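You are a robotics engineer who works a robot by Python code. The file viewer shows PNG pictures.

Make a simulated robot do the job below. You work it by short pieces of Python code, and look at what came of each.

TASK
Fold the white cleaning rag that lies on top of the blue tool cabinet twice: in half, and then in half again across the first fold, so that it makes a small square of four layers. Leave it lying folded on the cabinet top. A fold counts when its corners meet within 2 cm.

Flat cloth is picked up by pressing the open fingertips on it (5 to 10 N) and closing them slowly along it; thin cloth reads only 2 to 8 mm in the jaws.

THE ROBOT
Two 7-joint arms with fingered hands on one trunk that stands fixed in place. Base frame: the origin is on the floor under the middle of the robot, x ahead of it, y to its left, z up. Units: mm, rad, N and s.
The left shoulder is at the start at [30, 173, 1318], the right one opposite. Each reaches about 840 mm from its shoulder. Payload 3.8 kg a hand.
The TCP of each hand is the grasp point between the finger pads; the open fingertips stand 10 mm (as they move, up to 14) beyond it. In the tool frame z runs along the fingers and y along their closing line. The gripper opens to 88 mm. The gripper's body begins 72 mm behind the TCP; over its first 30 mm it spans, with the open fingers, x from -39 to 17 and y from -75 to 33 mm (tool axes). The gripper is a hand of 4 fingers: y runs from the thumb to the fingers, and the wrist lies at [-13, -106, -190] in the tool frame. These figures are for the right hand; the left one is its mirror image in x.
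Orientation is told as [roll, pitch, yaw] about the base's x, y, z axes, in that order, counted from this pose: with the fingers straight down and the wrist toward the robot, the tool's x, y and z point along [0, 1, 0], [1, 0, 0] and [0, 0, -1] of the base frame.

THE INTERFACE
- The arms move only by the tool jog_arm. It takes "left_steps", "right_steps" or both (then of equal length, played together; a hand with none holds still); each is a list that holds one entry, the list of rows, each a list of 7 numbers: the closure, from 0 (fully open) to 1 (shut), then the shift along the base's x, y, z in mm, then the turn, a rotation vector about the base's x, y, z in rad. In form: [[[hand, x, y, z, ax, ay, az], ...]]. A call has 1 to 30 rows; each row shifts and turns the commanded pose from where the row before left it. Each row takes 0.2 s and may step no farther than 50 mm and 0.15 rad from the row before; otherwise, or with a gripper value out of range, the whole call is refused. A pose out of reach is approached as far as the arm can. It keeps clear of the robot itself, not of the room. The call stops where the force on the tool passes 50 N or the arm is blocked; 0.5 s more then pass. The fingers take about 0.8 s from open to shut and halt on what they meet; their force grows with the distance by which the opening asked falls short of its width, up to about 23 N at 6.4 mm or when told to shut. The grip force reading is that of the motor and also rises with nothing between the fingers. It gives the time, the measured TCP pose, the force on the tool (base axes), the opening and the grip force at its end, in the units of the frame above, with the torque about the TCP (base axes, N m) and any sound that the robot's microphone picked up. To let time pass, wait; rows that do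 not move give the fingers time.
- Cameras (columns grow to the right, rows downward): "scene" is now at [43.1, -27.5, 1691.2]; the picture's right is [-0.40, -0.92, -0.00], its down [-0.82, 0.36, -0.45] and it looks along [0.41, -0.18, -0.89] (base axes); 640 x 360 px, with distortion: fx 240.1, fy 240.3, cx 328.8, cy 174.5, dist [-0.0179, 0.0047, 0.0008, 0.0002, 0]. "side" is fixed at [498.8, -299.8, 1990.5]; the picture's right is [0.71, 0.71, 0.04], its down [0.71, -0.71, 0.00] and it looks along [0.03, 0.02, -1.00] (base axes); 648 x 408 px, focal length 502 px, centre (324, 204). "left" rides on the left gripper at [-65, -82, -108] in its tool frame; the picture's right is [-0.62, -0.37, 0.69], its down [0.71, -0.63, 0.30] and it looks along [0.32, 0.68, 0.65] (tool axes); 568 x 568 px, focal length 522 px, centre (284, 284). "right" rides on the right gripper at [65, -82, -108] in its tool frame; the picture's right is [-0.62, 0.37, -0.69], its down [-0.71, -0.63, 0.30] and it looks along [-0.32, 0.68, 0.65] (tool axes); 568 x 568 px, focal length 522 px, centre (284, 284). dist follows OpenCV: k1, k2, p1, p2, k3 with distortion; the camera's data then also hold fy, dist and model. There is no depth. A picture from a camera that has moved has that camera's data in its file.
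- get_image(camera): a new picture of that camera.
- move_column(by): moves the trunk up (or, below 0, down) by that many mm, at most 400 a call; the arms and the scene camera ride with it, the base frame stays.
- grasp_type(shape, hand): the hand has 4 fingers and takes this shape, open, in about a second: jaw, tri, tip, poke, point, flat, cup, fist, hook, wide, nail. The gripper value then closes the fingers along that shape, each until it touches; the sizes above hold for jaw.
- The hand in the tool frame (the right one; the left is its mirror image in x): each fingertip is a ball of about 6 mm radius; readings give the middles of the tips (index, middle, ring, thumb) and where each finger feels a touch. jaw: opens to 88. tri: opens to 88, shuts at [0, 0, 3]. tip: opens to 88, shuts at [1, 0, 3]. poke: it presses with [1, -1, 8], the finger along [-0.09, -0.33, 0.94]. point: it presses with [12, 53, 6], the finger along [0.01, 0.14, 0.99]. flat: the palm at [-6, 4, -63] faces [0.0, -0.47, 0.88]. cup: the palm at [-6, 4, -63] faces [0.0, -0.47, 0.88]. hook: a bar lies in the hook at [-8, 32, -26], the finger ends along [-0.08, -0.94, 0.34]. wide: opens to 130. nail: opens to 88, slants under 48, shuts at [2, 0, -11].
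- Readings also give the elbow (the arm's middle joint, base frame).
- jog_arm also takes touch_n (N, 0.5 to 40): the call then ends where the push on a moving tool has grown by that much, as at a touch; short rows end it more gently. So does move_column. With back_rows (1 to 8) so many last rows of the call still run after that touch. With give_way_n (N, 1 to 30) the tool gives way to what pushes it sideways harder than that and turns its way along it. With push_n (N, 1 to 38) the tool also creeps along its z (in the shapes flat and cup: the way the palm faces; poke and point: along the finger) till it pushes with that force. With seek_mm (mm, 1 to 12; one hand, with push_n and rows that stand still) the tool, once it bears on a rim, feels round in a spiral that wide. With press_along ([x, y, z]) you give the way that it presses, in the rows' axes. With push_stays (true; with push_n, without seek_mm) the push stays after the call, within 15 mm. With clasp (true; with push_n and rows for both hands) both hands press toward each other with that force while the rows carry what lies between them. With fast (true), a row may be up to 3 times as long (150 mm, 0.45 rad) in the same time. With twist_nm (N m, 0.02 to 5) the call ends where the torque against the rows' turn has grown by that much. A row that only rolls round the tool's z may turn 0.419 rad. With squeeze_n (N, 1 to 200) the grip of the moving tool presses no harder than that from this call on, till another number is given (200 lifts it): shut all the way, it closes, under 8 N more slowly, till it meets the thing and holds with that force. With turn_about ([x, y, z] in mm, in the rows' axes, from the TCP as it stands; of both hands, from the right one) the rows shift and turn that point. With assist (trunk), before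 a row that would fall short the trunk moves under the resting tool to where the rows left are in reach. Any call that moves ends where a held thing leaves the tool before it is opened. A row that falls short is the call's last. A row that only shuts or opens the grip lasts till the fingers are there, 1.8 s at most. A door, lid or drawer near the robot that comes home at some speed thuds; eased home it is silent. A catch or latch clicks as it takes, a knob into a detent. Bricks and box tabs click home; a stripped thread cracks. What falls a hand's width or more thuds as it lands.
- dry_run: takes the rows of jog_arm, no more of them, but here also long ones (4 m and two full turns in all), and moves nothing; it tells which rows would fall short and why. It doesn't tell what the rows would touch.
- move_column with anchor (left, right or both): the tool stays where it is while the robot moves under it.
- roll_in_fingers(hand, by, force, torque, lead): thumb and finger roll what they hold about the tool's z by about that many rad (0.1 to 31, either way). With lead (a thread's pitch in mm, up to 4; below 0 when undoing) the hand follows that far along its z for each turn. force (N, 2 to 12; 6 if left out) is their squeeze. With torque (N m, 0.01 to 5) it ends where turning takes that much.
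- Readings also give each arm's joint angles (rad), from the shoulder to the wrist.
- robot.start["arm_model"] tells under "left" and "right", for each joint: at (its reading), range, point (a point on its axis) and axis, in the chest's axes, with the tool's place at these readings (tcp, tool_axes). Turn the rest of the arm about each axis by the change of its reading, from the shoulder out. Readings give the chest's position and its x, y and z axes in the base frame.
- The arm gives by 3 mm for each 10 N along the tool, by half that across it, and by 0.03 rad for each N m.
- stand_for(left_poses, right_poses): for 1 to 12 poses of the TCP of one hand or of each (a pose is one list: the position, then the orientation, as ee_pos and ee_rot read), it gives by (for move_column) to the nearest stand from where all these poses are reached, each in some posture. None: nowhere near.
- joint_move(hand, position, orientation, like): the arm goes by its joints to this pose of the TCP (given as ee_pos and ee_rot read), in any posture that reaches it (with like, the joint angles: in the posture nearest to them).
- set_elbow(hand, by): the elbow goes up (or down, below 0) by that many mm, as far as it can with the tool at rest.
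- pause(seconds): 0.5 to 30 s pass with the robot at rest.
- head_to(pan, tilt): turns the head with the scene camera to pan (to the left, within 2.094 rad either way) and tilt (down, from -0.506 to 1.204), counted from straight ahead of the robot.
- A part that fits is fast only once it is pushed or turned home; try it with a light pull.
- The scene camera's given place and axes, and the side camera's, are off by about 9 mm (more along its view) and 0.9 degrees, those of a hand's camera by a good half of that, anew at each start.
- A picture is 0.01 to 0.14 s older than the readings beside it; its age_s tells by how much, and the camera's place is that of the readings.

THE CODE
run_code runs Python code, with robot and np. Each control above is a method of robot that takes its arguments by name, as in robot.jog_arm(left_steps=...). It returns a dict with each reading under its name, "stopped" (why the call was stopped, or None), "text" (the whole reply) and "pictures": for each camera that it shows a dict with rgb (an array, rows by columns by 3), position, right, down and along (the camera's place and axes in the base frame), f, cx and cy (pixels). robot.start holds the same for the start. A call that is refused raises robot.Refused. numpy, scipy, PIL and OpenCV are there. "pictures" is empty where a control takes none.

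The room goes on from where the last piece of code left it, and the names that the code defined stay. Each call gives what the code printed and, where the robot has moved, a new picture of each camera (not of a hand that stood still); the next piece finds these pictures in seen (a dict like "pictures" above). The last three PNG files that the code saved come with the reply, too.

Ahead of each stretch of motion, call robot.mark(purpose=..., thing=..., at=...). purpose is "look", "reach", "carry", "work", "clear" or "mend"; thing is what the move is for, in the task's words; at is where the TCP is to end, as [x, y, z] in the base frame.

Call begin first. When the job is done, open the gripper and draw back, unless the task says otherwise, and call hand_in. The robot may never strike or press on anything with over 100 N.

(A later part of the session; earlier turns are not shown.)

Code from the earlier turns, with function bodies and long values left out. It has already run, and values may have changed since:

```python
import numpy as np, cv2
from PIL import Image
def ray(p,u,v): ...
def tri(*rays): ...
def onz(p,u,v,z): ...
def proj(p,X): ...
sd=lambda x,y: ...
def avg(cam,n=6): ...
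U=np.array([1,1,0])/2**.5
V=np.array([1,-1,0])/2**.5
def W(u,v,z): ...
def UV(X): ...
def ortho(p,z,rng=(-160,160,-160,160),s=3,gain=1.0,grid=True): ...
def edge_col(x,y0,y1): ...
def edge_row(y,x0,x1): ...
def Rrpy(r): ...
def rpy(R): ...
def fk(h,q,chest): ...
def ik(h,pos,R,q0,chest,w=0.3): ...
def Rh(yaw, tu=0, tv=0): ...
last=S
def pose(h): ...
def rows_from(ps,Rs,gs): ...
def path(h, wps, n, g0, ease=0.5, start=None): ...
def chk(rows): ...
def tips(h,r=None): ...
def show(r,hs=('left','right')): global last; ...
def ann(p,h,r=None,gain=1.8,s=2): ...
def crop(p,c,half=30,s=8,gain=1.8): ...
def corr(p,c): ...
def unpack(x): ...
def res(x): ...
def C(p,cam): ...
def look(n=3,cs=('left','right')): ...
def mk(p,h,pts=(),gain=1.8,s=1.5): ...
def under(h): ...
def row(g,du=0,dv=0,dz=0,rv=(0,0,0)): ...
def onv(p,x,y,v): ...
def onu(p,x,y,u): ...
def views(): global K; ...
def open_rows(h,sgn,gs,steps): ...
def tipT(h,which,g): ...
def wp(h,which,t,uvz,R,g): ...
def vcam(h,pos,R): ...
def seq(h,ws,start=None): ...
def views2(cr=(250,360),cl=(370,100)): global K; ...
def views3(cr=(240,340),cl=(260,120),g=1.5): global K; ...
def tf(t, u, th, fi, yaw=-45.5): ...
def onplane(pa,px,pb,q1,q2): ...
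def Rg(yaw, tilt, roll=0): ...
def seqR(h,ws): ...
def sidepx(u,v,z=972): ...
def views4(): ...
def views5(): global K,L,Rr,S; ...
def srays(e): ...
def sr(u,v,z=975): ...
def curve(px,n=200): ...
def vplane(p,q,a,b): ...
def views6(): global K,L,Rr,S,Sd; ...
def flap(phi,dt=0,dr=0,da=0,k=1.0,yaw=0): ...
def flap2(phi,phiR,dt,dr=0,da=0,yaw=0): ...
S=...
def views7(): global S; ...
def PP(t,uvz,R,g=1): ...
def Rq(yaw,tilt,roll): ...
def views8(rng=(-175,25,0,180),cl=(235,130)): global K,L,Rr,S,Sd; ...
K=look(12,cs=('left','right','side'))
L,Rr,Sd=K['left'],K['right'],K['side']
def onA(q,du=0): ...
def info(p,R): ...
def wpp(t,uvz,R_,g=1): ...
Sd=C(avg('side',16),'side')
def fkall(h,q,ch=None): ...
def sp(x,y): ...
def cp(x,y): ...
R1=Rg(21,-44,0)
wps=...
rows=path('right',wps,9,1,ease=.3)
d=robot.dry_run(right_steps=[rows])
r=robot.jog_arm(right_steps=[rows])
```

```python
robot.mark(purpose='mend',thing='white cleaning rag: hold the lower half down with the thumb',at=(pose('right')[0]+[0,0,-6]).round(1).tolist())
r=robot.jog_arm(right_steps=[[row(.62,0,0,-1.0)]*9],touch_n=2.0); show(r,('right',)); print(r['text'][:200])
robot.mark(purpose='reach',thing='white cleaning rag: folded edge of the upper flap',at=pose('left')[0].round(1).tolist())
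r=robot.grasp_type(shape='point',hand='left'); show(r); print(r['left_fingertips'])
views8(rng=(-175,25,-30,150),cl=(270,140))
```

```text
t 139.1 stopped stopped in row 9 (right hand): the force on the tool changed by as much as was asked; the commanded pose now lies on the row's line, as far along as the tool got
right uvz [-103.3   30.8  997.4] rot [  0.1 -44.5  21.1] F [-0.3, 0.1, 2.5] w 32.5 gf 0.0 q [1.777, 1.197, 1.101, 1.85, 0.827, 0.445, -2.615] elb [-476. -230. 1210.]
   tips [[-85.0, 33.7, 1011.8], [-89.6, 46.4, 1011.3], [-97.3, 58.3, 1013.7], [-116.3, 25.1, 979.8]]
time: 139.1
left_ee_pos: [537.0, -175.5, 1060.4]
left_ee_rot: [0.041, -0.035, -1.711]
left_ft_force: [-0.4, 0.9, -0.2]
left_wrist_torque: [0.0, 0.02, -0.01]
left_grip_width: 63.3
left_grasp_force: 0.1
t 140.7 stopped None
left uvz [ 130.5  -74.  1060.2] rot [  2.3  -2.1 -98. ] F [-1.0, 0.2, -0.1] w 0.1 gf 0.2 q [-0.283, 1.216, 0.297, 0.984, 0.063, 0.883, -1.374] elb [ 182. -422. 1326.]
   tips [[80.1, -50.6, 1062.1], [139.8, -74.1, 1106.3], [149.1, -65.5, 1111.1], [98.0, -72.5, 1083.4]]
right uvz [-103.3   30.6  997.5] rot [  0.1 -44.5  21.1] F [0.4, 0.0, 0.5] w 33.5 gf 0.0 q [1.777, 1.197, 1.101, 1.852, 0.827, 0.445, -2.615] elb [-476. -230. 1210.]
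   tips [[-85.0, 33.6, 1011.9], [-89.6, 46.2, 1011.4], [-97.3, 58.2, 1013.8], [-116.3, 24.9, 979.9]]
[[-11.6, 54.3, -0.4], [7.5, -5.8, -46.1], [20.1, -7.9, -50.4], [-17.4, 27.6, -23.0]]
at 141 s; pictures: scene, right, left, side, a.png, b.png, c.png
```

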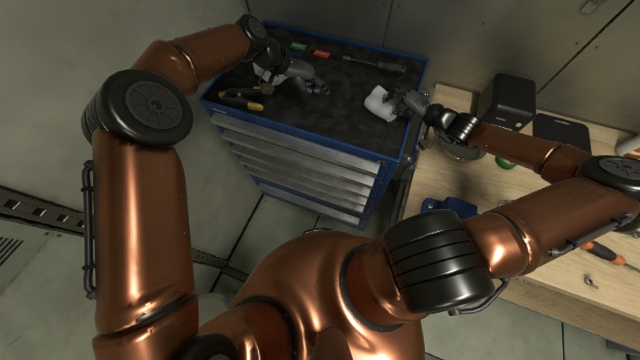

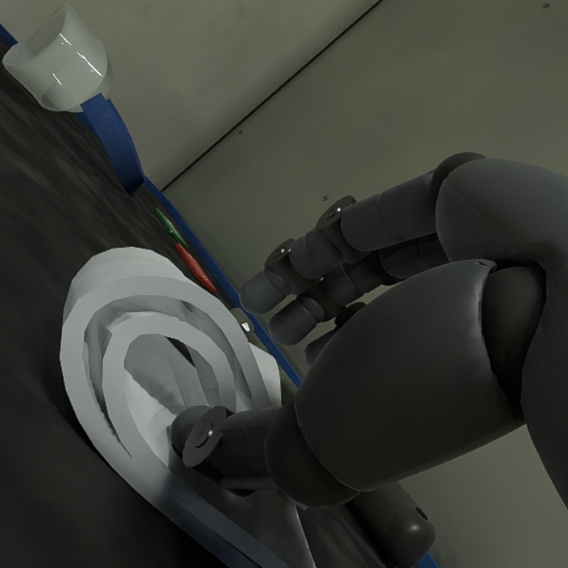

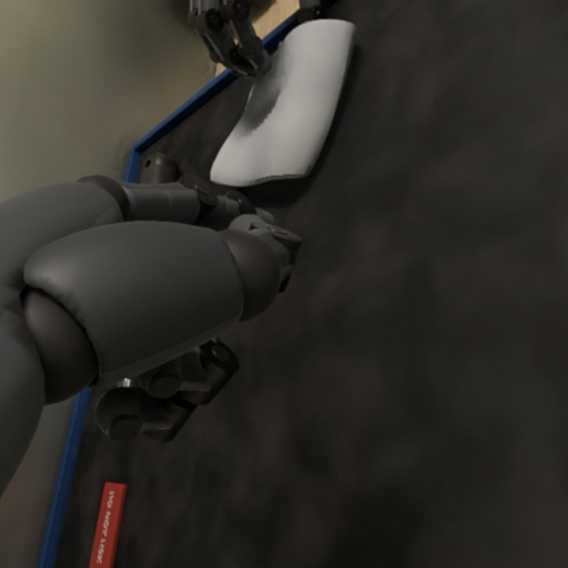

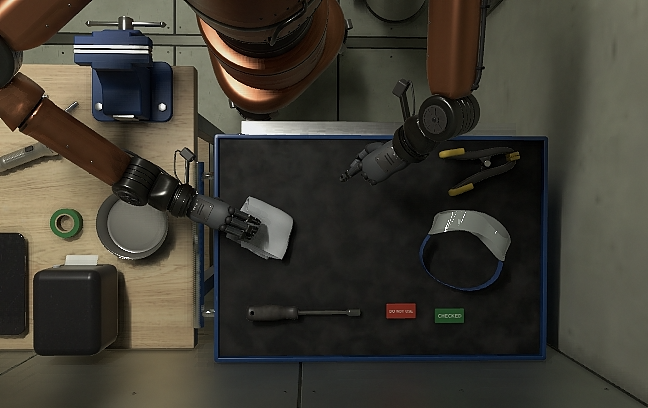

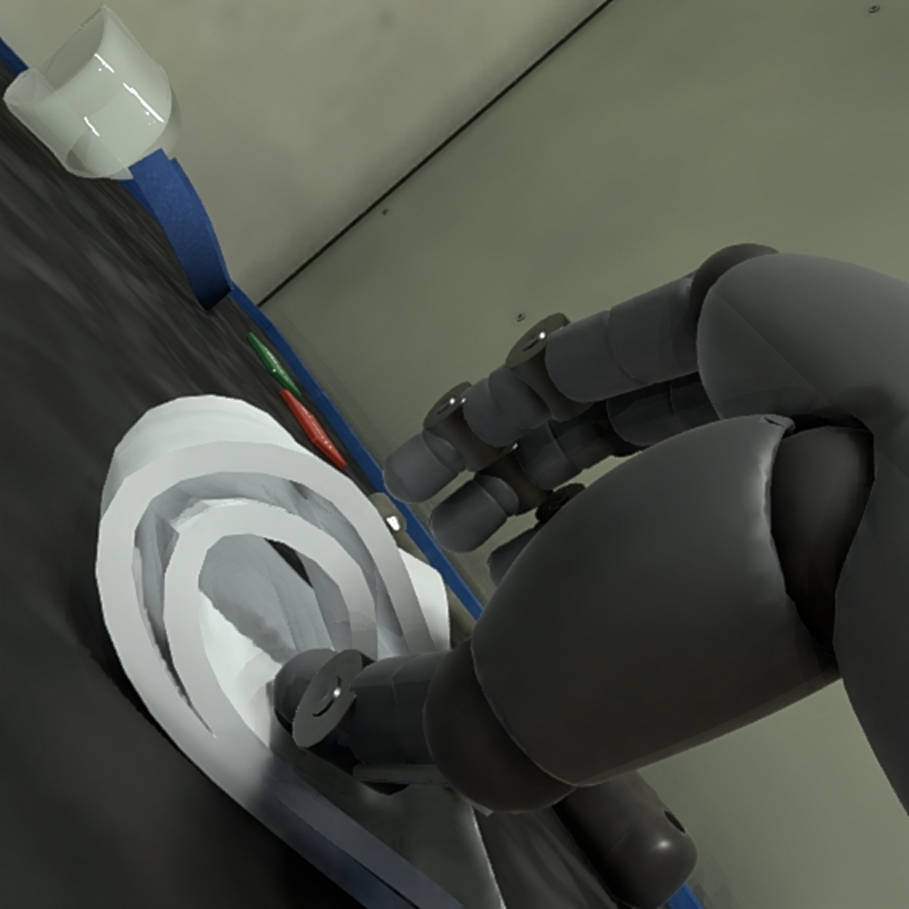

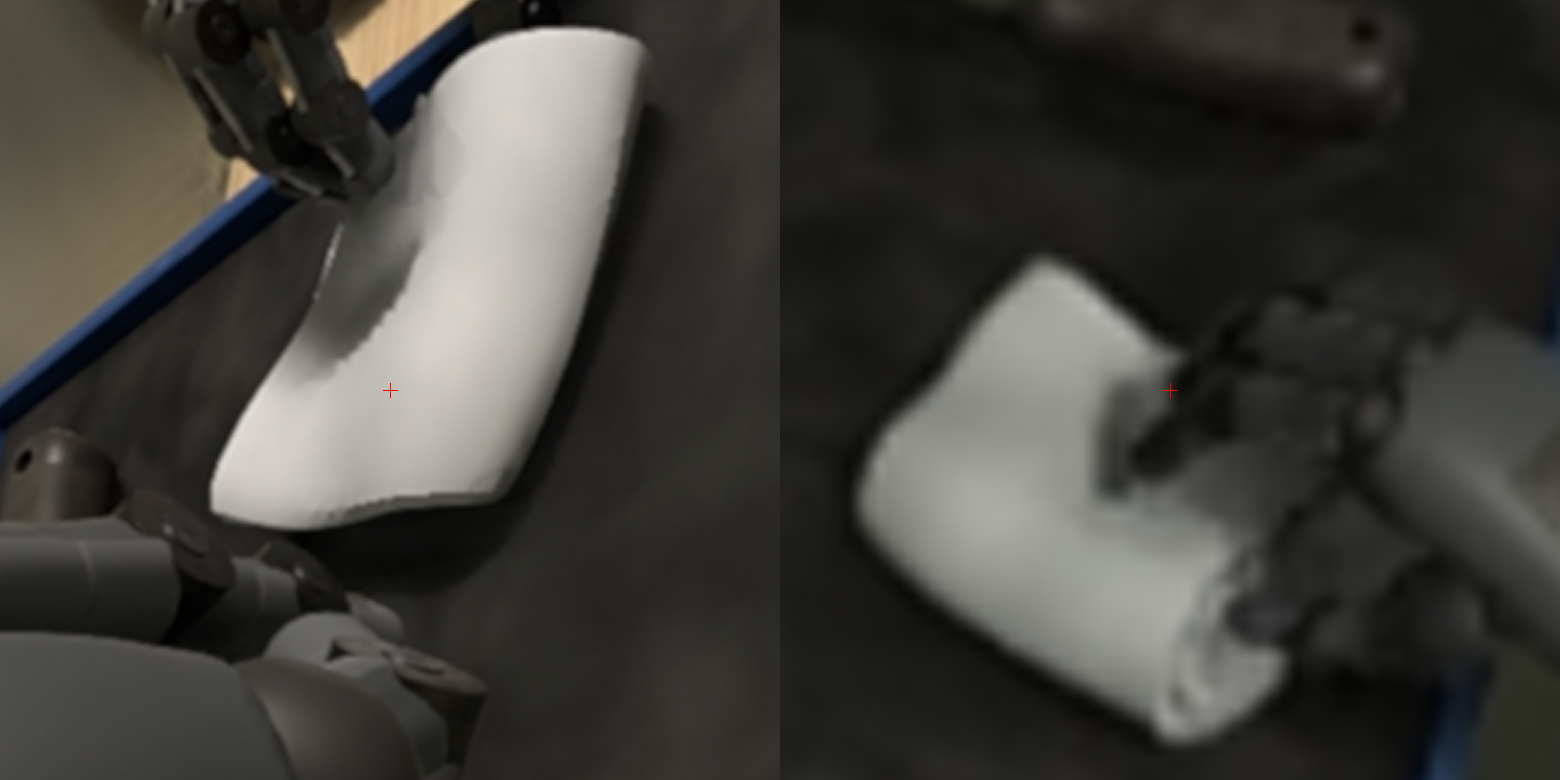

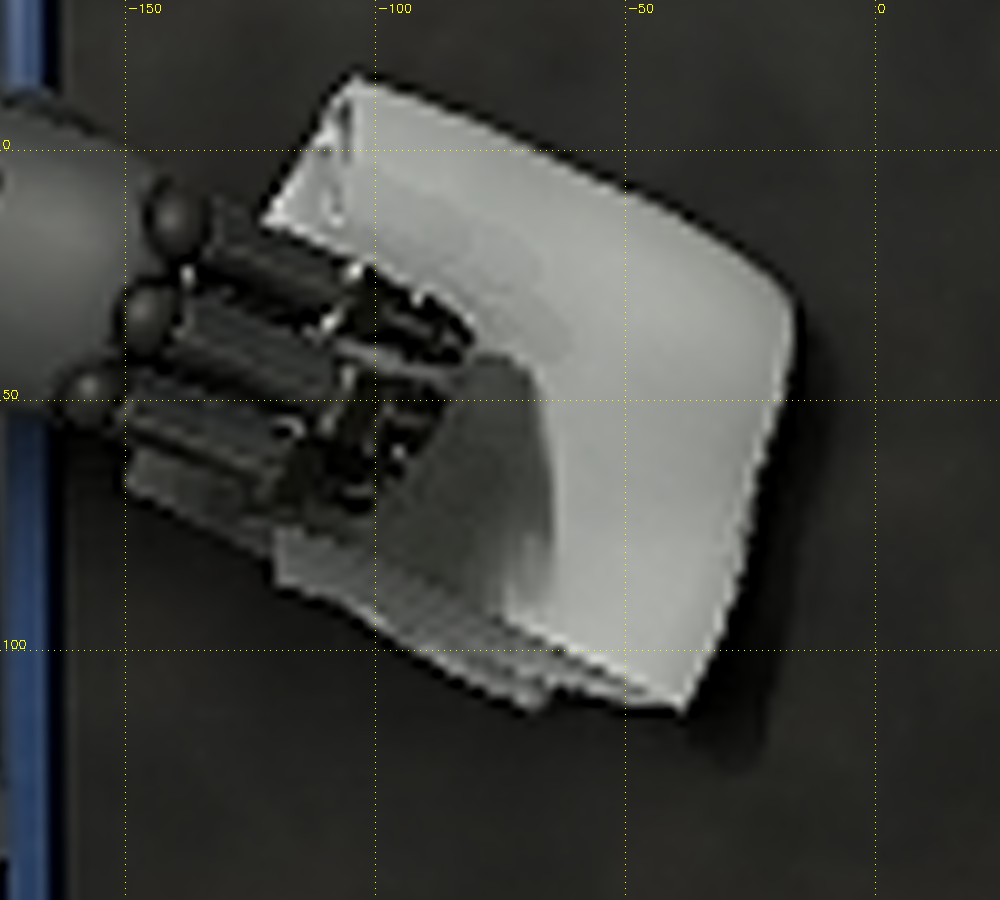

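```python
def onvp(p,px,a,b):
    o,d=ray(p,*px); A_=W(*a,0); B_=W(*b,0); nn=np.cross(B_-A_,[0,0,1.]); t=(A_-o)@nn/(d@nn); return UV(o+t*d)
n1=np.array([.88,.475]); e1=np.array([-.475,.88]); C0=np.array([-149,67.])
def ne(X): return np.round([(X[:2]-C0)@n1,(X[:2]-C0)@e1,X[2]],1)
for nm,pts in (('B under',[(200,590),(240,535),(290,550),(330,590),(348,645)]),('B top',[(215,505),(290,510),(350,565),(378,645)]),('A top',[(150,455),(230,440),(320,465),(390,545),(435,645)])):
    print(nm,[ne(onvp(Rr,(x/1.6,y/1.6),(-102,-10),(-108,35))).tolist() for x,y in pts])
for nm,pts in (('D top',[(200,610),(215,670),(260,740),(330,800),(450,890)]),('C bottom',[(98,570),(115,660),(160,735),(250,820)])):
    print(nm,[ne(onvp(Rr,(x/1.6,y/1.6),(-105,-14),(-149,67))).tolist() for x,y in pts])
print('thumb',ne(UV(tips('right')[3])),proj(Rr,tips('right')[3])*1.6)
for nm,px,uv in (('UF',(140+213/3,10+510/3),(-38,113)),('mid',(140+320/3,10+525/3),(-26,82)),('vertex',(140+500/3,10+495/3),(-17,32))):
    X,e=tri(ray(L,*px),sr(*uv,978)); print(nm,UV(X).round(1),ne(UV(X)),e)
Image.fromarray(crop(Rr,(180,400),140,4,1.7)).save('a.png')
Image.fromarray(crop(L,(260,160),60,8,1.7)).save('b.png')
```

```text
B under [[11.0, -73.7, 980.1], [10.1, -76.1, 990.1], [12.7, -69.1, 993.2], [16.5, -59.3, 992.5], [20.3, -49.0, 987.5]]
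B top [[7.9, -82.0, 991.1], [10.9, -74.0, 997.7], [16.1, -60.3, 997.5], [21.9, -45.0, 990.6]]
A top [[3.7, -93.0, 990.7], [5.8, -87.5, 999.3], [10.0, -76.2, 1005.4], [16.8, -58.3, 1004.1], [24.9, -37.0, 997.0]]
D top [[0.2, -73.6, 981.9], [0.2, -66.0, 977.4], [0.1, -54.2, 974.7], [0.1, -40.4, 975.3], [0.0, -16.3, 977.8]]
C bottom [[0.2, -86.4, 976.4], [0.2, -76.0, 969.3], [0.2, -64.2, 965.9], [0.1, -46.1, 965.4]]
thumb [  8.8 -52.5 979.9] [297.37868074 694.51213599]
UF [-38.5 110.9 988.5] [118.1 -13.8 988.5] [1.3, 1.3]
mid [-27.4  81.  977.8] [113.7 -45.5 977.8] [1.7, 1.7]
vertex [-19.   31.  968.6] [ 97.3 -93.5 968.6] [2.2, 2.2]
at 141 s; pictures: a.png, b.png
```

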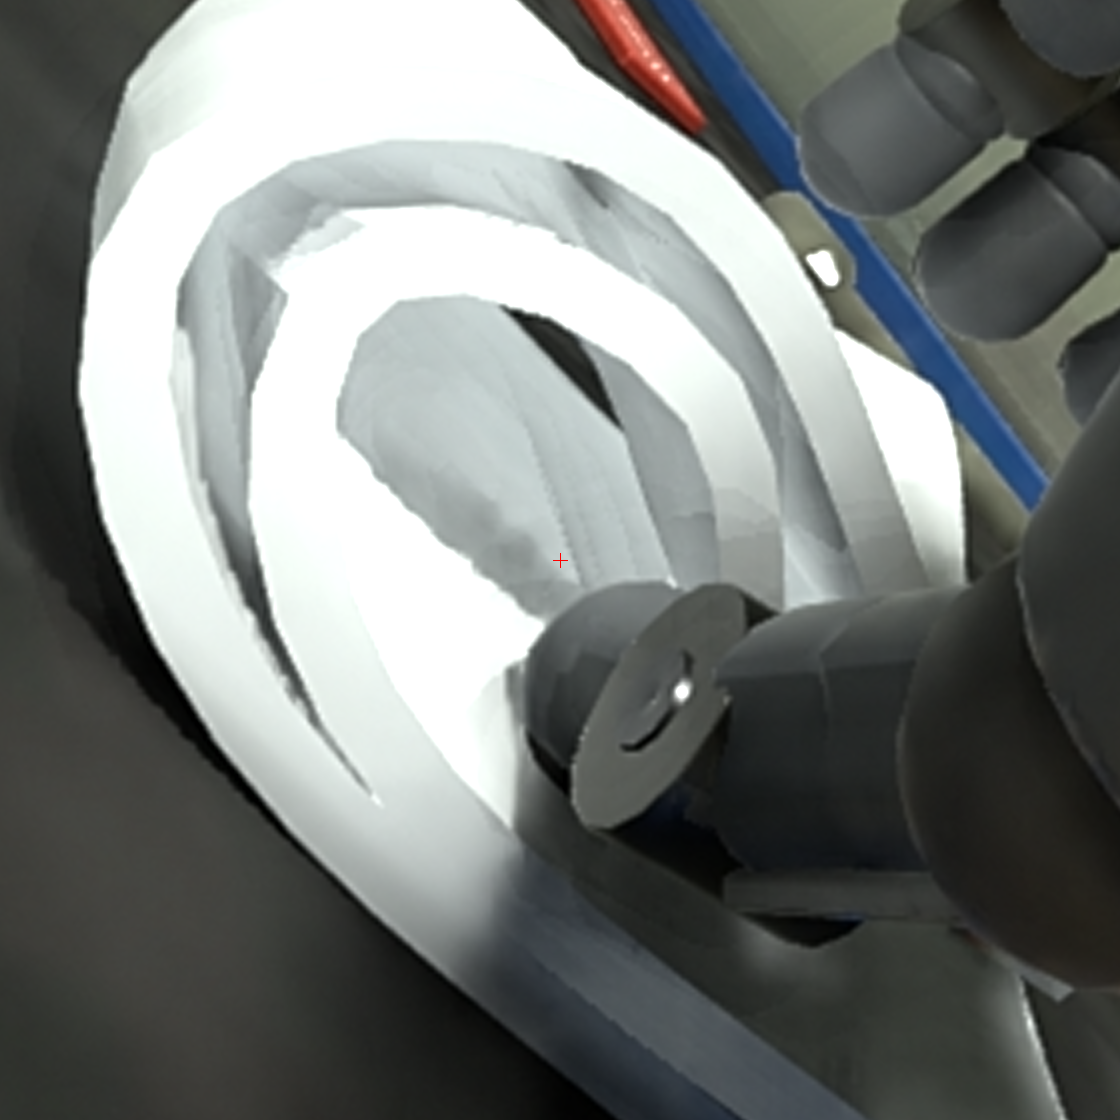

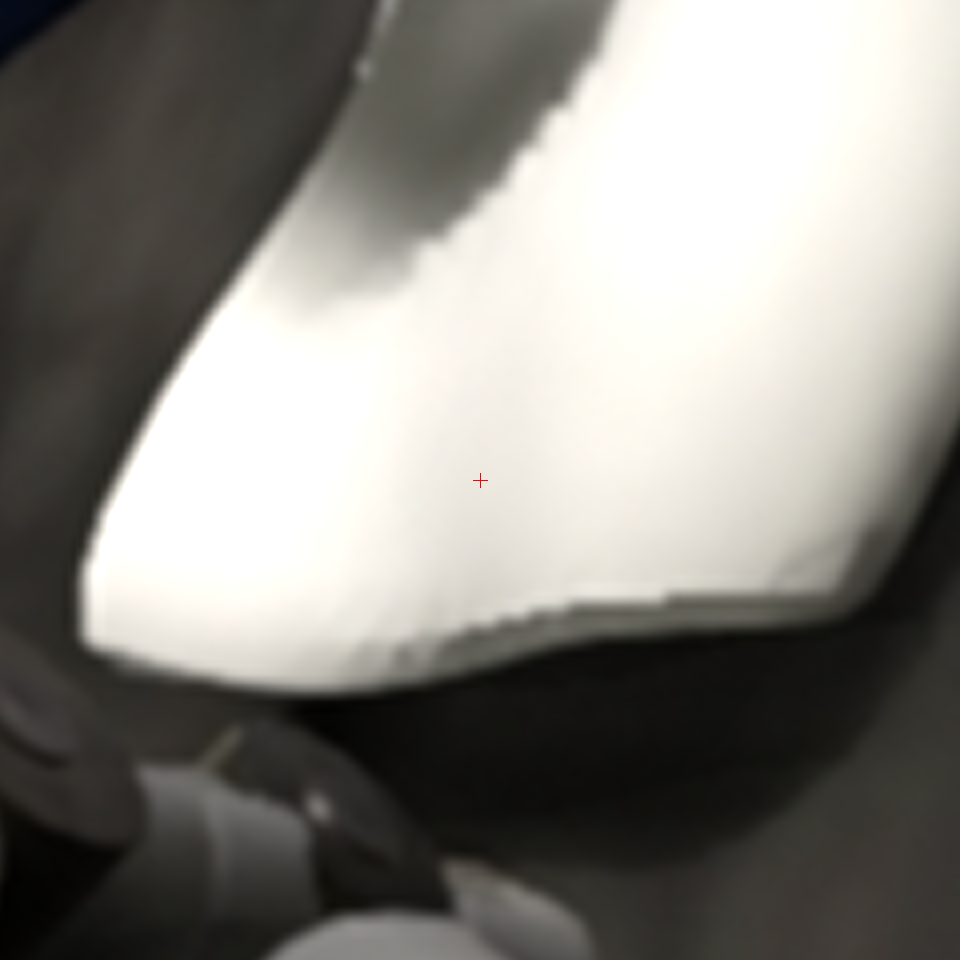

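```python
TL=np.array(last['left_fingertips']); it=TL[0]
def lw(t,uvz,R_,g=.27): return (t,W(*uvz)-R_@it,R_,g)
ch=np.array(last['chest position'])
for yaw,ti,ro in ((-60,-10,0),(-65,-15,10),(-65,-15,-10),(-72,-20,12),(-72,-20,-12),(-60,-15,-15),(-60,-15,15)):
    R1=Rg(yaw,ti,ro); out=[]
    for uvz in ((-18,98,985),(-61,107,985)):
        p1=W(*uvz)-R1@it; q,e=ik('left',p1,R1,last['left_joint angles'],ch); out.append((round(e,1),round(q[3],2)))
    print(yaw,ti,ro,out,'thumb',ne(UV(p1+R1@TL[3])),'mid',ne(UV(p1+R1@TL[1])),'cam',UV(p1+R1@np.array([-65,-82,-108])).round(0),'wrist',UV(p1+R1@np.array([13,-106,-190])).round(0),'fdir',np.round([(R1@[0,.14,.99])@U,(R1@[0,.14,.99])@V],2))
```

```text
-60 -10 0 [(np.float64(0.0), np.float64(0.73)), (np.float64(0.0), np.float64(0.61))] thumb [  83.8  -34.7 1002.6] mid [  99.5  -76.3 1019.6] cam [ -73.  -55. 1067.] wrist [  12.  -71. 1144.] fdir [-0.08  0.3 ]
-65 -15 10 [(np.float64(0.0), np.float64(0.9)), (np.float64(0.0), np.float64(0.81))] thumb [ 82.4 -36.2 998.6] mid [  96.9  -78.  1016.1] cam [ -74.  -65. 1043.] wrist [ 1.000e+00 -8.800e+01  1.128e+03] fdir [0.03 0.42]
-65 -15 -10 [(np.float64(0.0), np.float64(0.45)), (np.float64(0.5), np.float64(0.23))] thumb [  90.   -37.8 1000.6] mid [ 112.9  -78.6 1009.7] cam [ -38.  -56. 1061.] wrist [  62.  -63. 1120.] fdir [-0.29  0.31]
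-72 -20 12 [(np.float64(0.0), np.float64(0.9)), (np.float64(0.0), np.float64(0.83))] thumb [ 85.3 -38.6 995.5] mid [ 103.9  -79.9 1010.2] cam [ -55.  -70. 1027.] wrist [  23.  -92. 1109.] fdir [-0.03  0.51]
-72 -20 -12 [(np.float64(10.5), np.float64(0.23)), (np.float64(12.5), np.float64(0.23))] thumb [ 94.7 -39.6 997.8] mid [ 122.9  -77.7 1002.7] cam [ -11.  -56. 1048.] wrist [  92.  -53. 1100.] fdir [-0.39  0.32]
-60 -15 -15 [(np.float64(0.0), np.float64(0.54)), (np.float64(0.0), np.float64(0.42))] thumb [  89.3  -37.6 1000.6] mid [ 110.1  -79.9 1007.3] cam [ -42.  -56. 1063.] wrist [  61.  -68. 1114.] fdir [-0.35  0.3 ]
-60 -15 15 [(np.float64(0.0), np.float64(0.98)), (np.float64(0.0), np.float64(0.88))] thumb [ 78.1 -34.2 997.7] mid [  86.5  -77.  1016.9] cam [ -98.  -63. 1037.] wrist [ -33.  -96. 1127.] fdir [0.15 0.44]
at 141 s; pictures: none, as the robot has not moved
```

```python
robot.mark(purpose='mend',thing='white cleaning rag: hold the lower half down with the thumb',at=pose('right')[0].round(1).tolist())
r=robot.jog_arm(right_steps=[[row(.62)]*3],push_n=2.0,press_along=[0,0,-1],push_stays=True); show(r,('right',))
RL=Rg(-60,-12,-12)
wps=[lw(.45,(42,25,1032),Rg(-76,-7,-6)),lw(.8,(2,88,998),Rg(-63,-11,-11)),lw(1,(-15,99,986),RL)]
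rows=path('left',wps,13,.27,ease=.6)
d=robot.dry_run(left_steps=[rows]); print(chk(rows),d['text'][:60])
robot.mark(purpose='reach',thing='white cleaning rag: folded edge of the upper flap',at=wps[-1][1].round(1).tolist())
r=robot.jog_arm(left_steps=[rows]); show(r)
def views9(rng=(-175,25,-30,150)):
    global K,L,Rr,S,Sd
    K=look(8,cs=('left','right','side')); L,Rr,Sd=K['left'],K['right'],K['side']
    Image.fromarray(mk(Rr,None,gain=1.25,s=1.6)).save('a.png')
    Image.fromarray(mk(L,None,gain=1.25,s=1.6)).save('b.png')
    Image.fromarray(ortho(Sd,978,rng=rng,s=5,gain=1.15)).save('c.png')
views9()
```

```text
t 141.6 stopped None
right uvz [-103.8   30.7  996.6] rot [  0.1 -44.5  21.1] F [0.8, 0.5, 1.1] w 34.0 gf 0.0 q [1.777, 1.199, 1.1, 1.848, 0.826, 0.445, -2.615] elb [-476. -227. 1210.]
   tips [[-85.5, 33.7, 1011.0], [-90.1, 46.3, 1010.5], [-97.8, 58.3, 1012.9], [-118.1, 23.8, 978.5]]
(np.float64(27.4), np.float64(0.092)) every row is in reach
left fingertips at the last pose, as n
t 144.6 stopped None
left uvz [  9.5  51.  972. ] rot [-11.9 -12.2 -60.2] F [0.8, 0.0, -0.1] w 80.4 gf 0.0 q [-0.531, 1.696, 0.213, 0.487, 0.239, 0.518, -0.771] elb [  79. -362. 1204.]
   tips [[-14.4, 95.7, 985.6], [30.9, 40.7, 1014.9], [45.3, 41.3, 1017.0], [-5.9, 68.2, 1001.5]]
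right uvz [-103.7   30.5  996.2] rot [  0.1 -44.5  21.1] F [0.1, 0.4, 1.2] w 34.7 gf 0.1 q [1.777, 1.199, 1.1, 1.848, 0.826, 0.445, -2.615] elb [-476. -227. 1210.]
   tips [[-85.4, 33.5, 1010.6], [-89.9, 46.1, 1010.1], [-97.7, 58.1, 1012.5], [-117.9, 23.7, 978.1]]
at 145 s; pictures: scene, left, side, a.png, b.png, c.png
```

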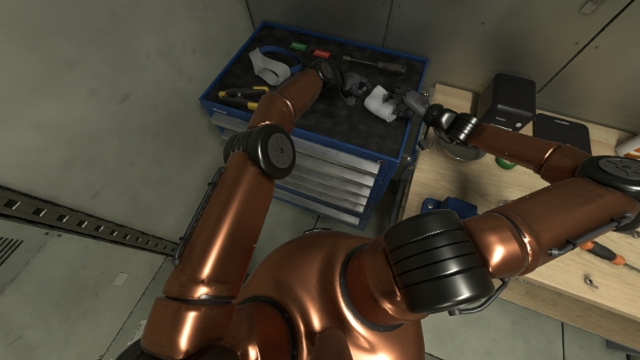

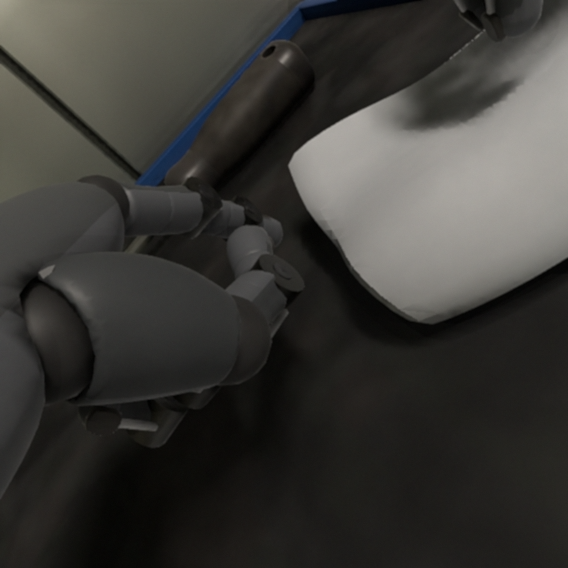

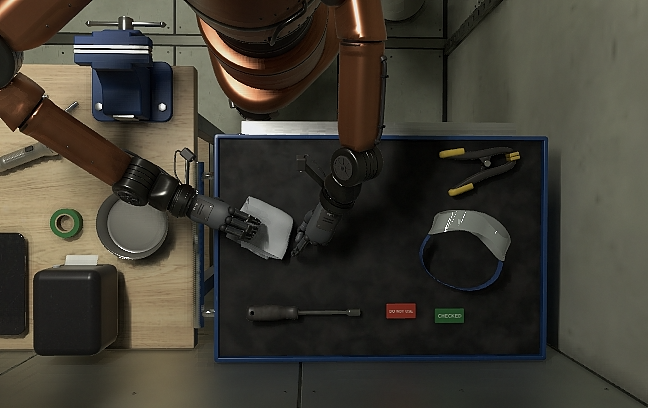

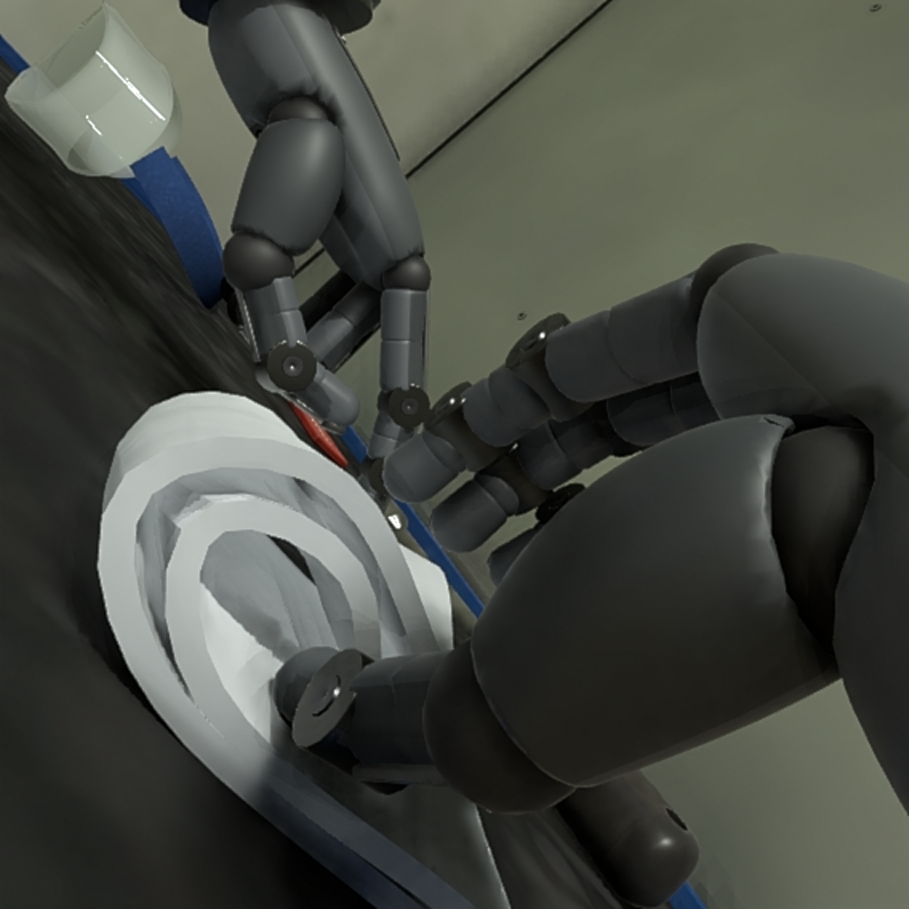

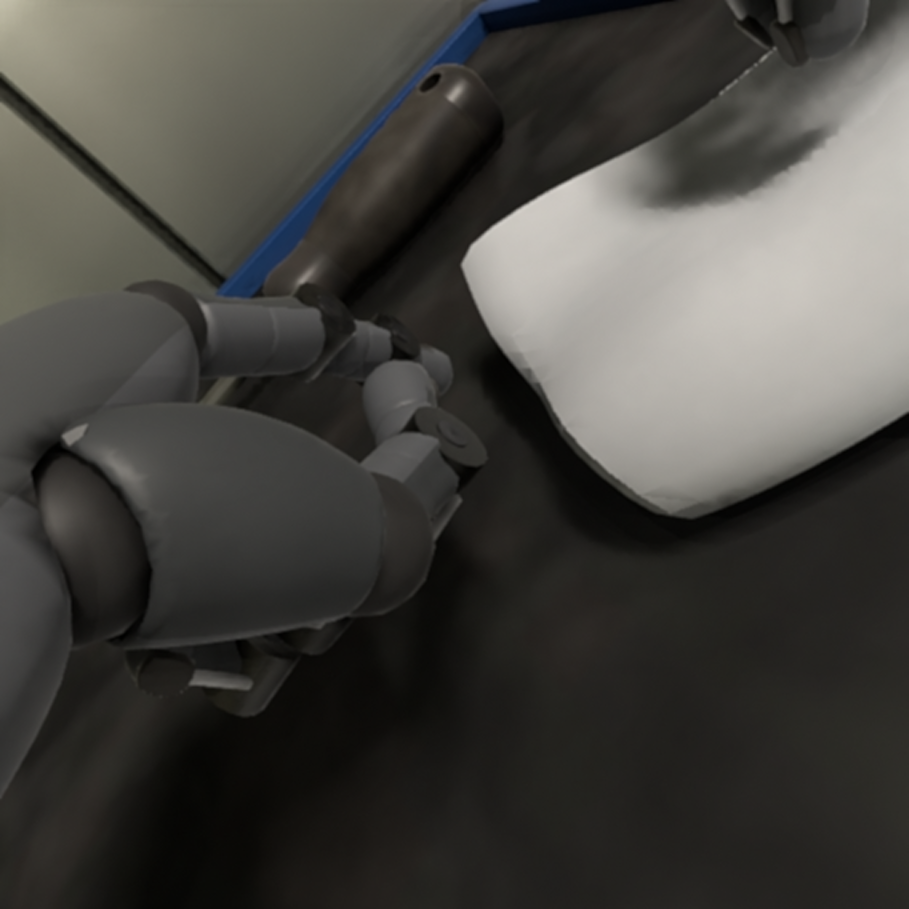

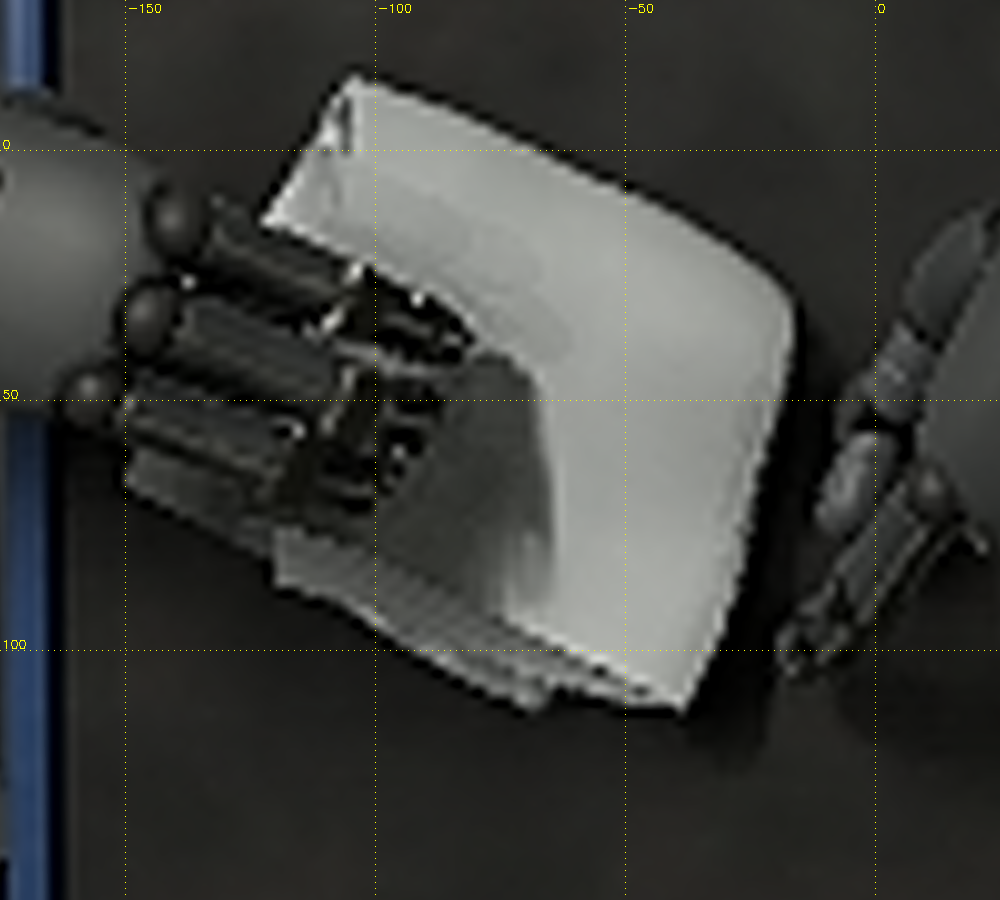

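```python
wps=[lw(.3,(-25,98,989),Rg(-61,-12,-11)),lw(1,(-46,103,990),Rg(-65,-13,-8))]
rows=path('left',wps,10,.27,ease=.3)
d=robot.dry_run(left_steps=[rows]); print(chk(rows),d['text'][:60])
robot.mark(purpose='mend',thing='white cleaning rag: push the upper flap square over the lower half',at=wps[-1][1].round(1).tolist())
r=robot.jog_arm(left_steps=[rows]); show(r)
views9()
```

```text
(np.float64(3.2), np.float64(0.013)) every row is in reach
left fingertips at the last pose, as n
t 147.1 stopped None
left uvz [-19.   57.1 974.8] rot [ -7.9 -12.8 -64.7] F [-0.5, 0.1, -0.4] w 80.4 gf 0.0 q [-0.592, 1.731, 0.202, 0.426, 0.211, 0.529, -0.789] elb [  57. -355. 1199.]
   tips [[-46.6, 99.7, 988.1], [0.3, 46.8, 1018.6], [14.5, 48.2, 1021.7], [-37.3, 72.3, 1003.7]]
right uvz [-103.9   30.6  996.1] rot [  0.1 -44.5  21.1] F [0.9, 0.4, 1.5] w 33.8 gf 0.0 q [1.777, 1.199, 1.1, 1.848, 0.826, 0.445, -2.615] elb [-478. -228. 1209.]
   tips [[-85.6, 33.6, 1010.5], [-90.2, 46.2, 1010.0], [-97.9, 58.2, 1012.4], [-118.2, 23.7, 978.0]]
at 147 s; pictures: scene, left, side, a.png, b.png, c.png
```

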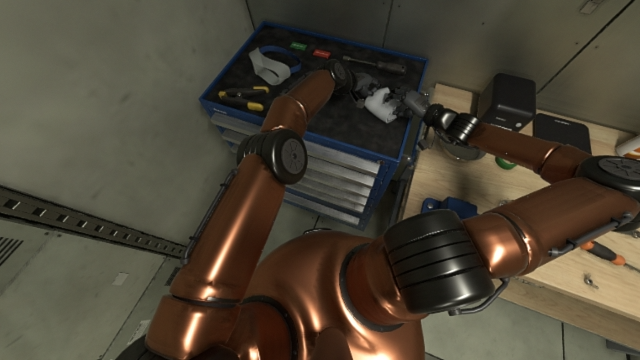

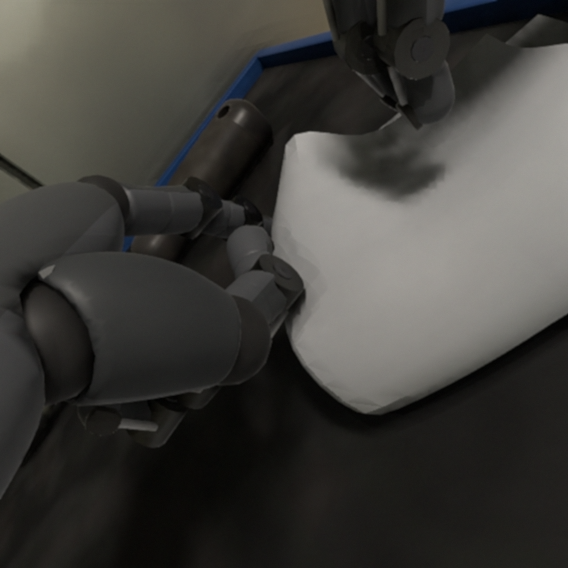

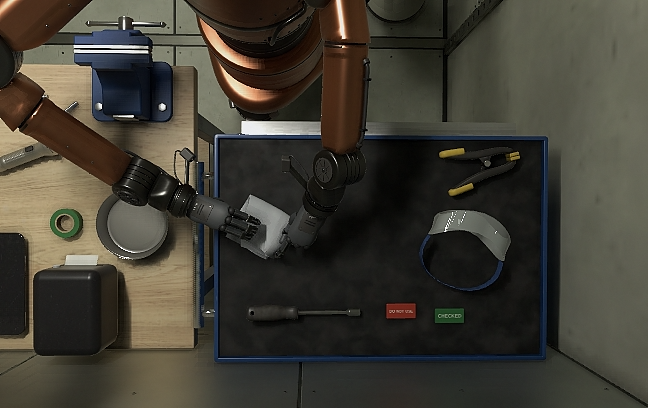

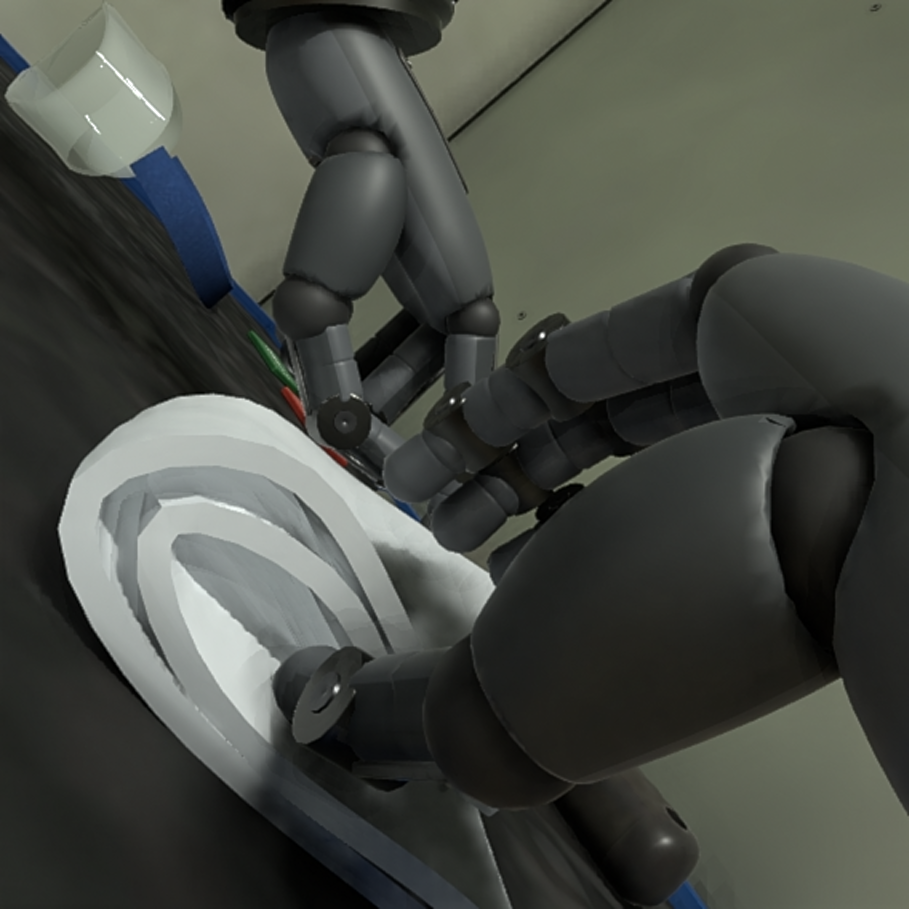

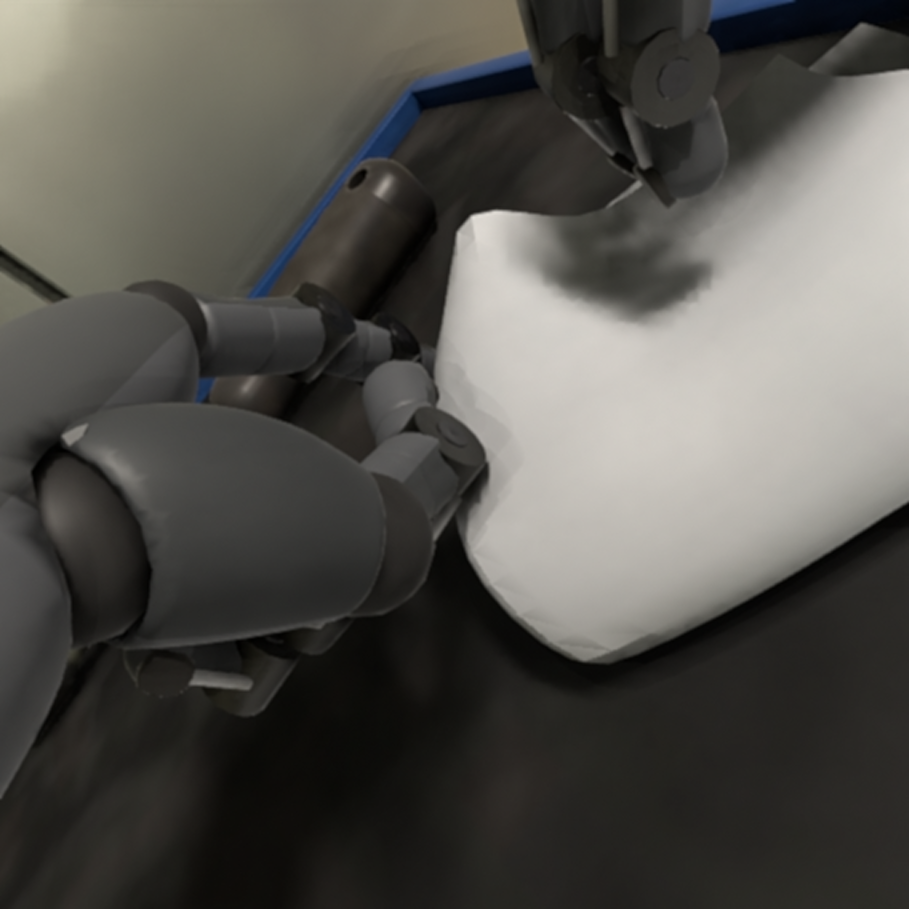

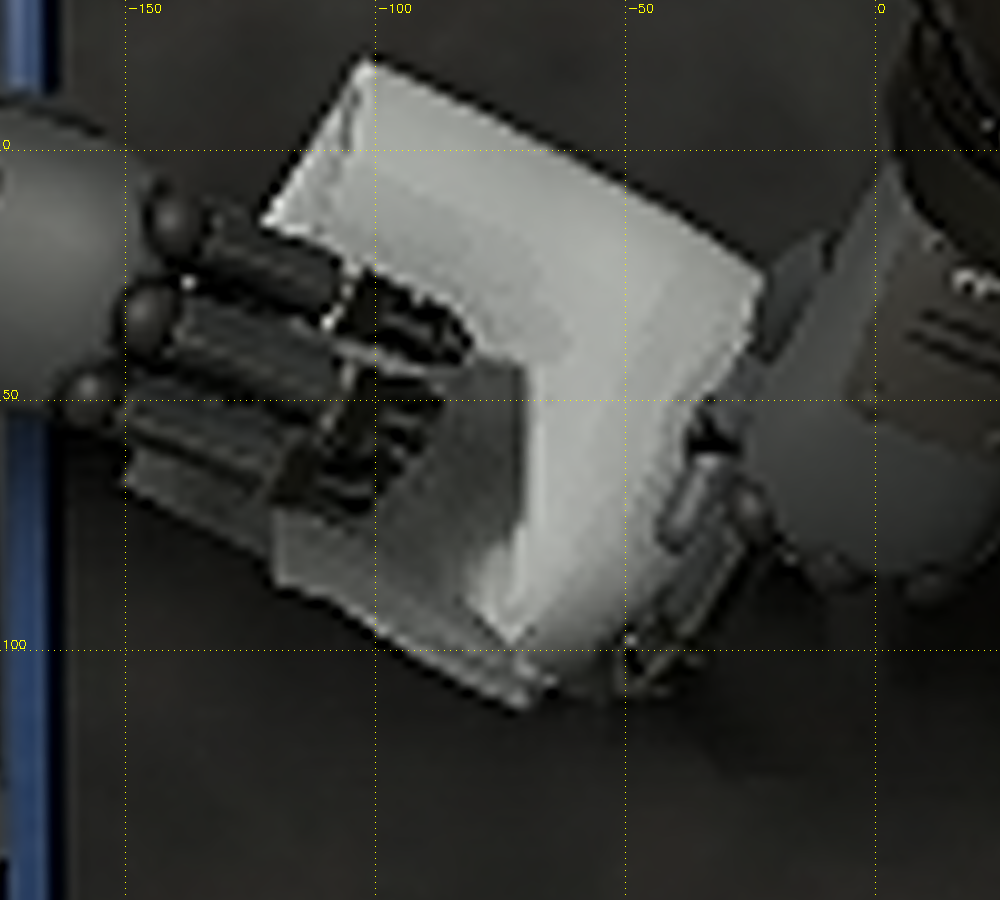

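```python
for nm,pts in (('B under',[(176,555),(178,538),(230,540),(280,575),(320,620),(338,648)]),('B top',[(165,500),(240,505),(310,555),(378,645)]),('A under',[(105,500),(160,467),(270,475),(340,540),(385,630)]),('A top',[(75,470),(150,430),(280,440),(370,530),(412,645)])):
    print(nm,[ne(onvp(Rr,(x/1.6,y/1.6),(-102,-10),(-110,35))).tolist() for x,y in pts])
for nm,pts in (('D top',[(176,560),(190,640),(230,715),(330,800),(450,890)]),('C bottom',[(60,530),(90,620),(150,710),(250,820)])):
    print(nm,[ne(onvp(Rr,(x/1.6,y/1.6),(-105,-14),(-149,67))).tolist() for x,y in pts])
for nm,px,uv in (('UF',(470/1.6,215/1.6),(-72,100)),('A',(778/1.6,57/1.6),(-121,71)),('D',(863/1.6,23/1.6),(-150,67))):
    X,e=tri(ray(L,*px),sr(*uv,978)); print(nm,UV(X).round(1),ne(UV(X)),e)
Image.fromarray(crop(Rr,(170,390),140,4,1.4)).save('a.png')
Image.fromarray(ortho(Sd,978,rng=(-160,-40,-25,120),s=7,gain=1.35)).save('c.png')
```

```text
B under [[8.0, -80.5, 980.2], [7.4, -82.2, 982.3], [9.1, -76.9, 986.8], [12.2, -67.5, 987.5], [15.7, -57.0, 986.1], [17.7, -50.8, 984.5]]
B top [[5.7, -87.4, 985.3], [8.2, -79.9, 991.5], [12.5, -66.7, 992.8], [19.3, -46.1, 989.1]]
A under [[3.9, -92.7, 980.2], [4.4, -91.2, 988.3], [8.0, -80.3, 997.5], [13.0, -65.3, 997.5], [18.9, -47.5, 991.7]]
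A top [[2.2, -98.0, 980.9], [2.9, -95.7, 991.2], [7.1, -83.2, 1002.1], [13.6, -63.3, 1001.8], [20.8, -41.6, 992.8]]
D top [[0.2, -81.0, 982.3], [0.2, -71.7, 975.9], [0.2, -60.0, 972.2], [0.1, -40.4, 973.0], [0.0, -16.2, 975.5]]
C bottom [[0.2, -93.6, 974.7], [0.2, -82.5, 968.7], [0.2, -68.0, 965.2], [0.1, -46.2, 963.2]]
UF [ -73.4   96.2 1003. ] [  80.4  -10.2 1003. ] [3.7, 3.7]
A [-124.8   66.5  986.2] [ 21.1 -11.9 986.2] [6.2, 6.2]
D [-151.7   66.7  972.8] [ -2.5   1.  972.8] [1.1, 1.1]
at 147 s; pictures: a.png, c.png
```

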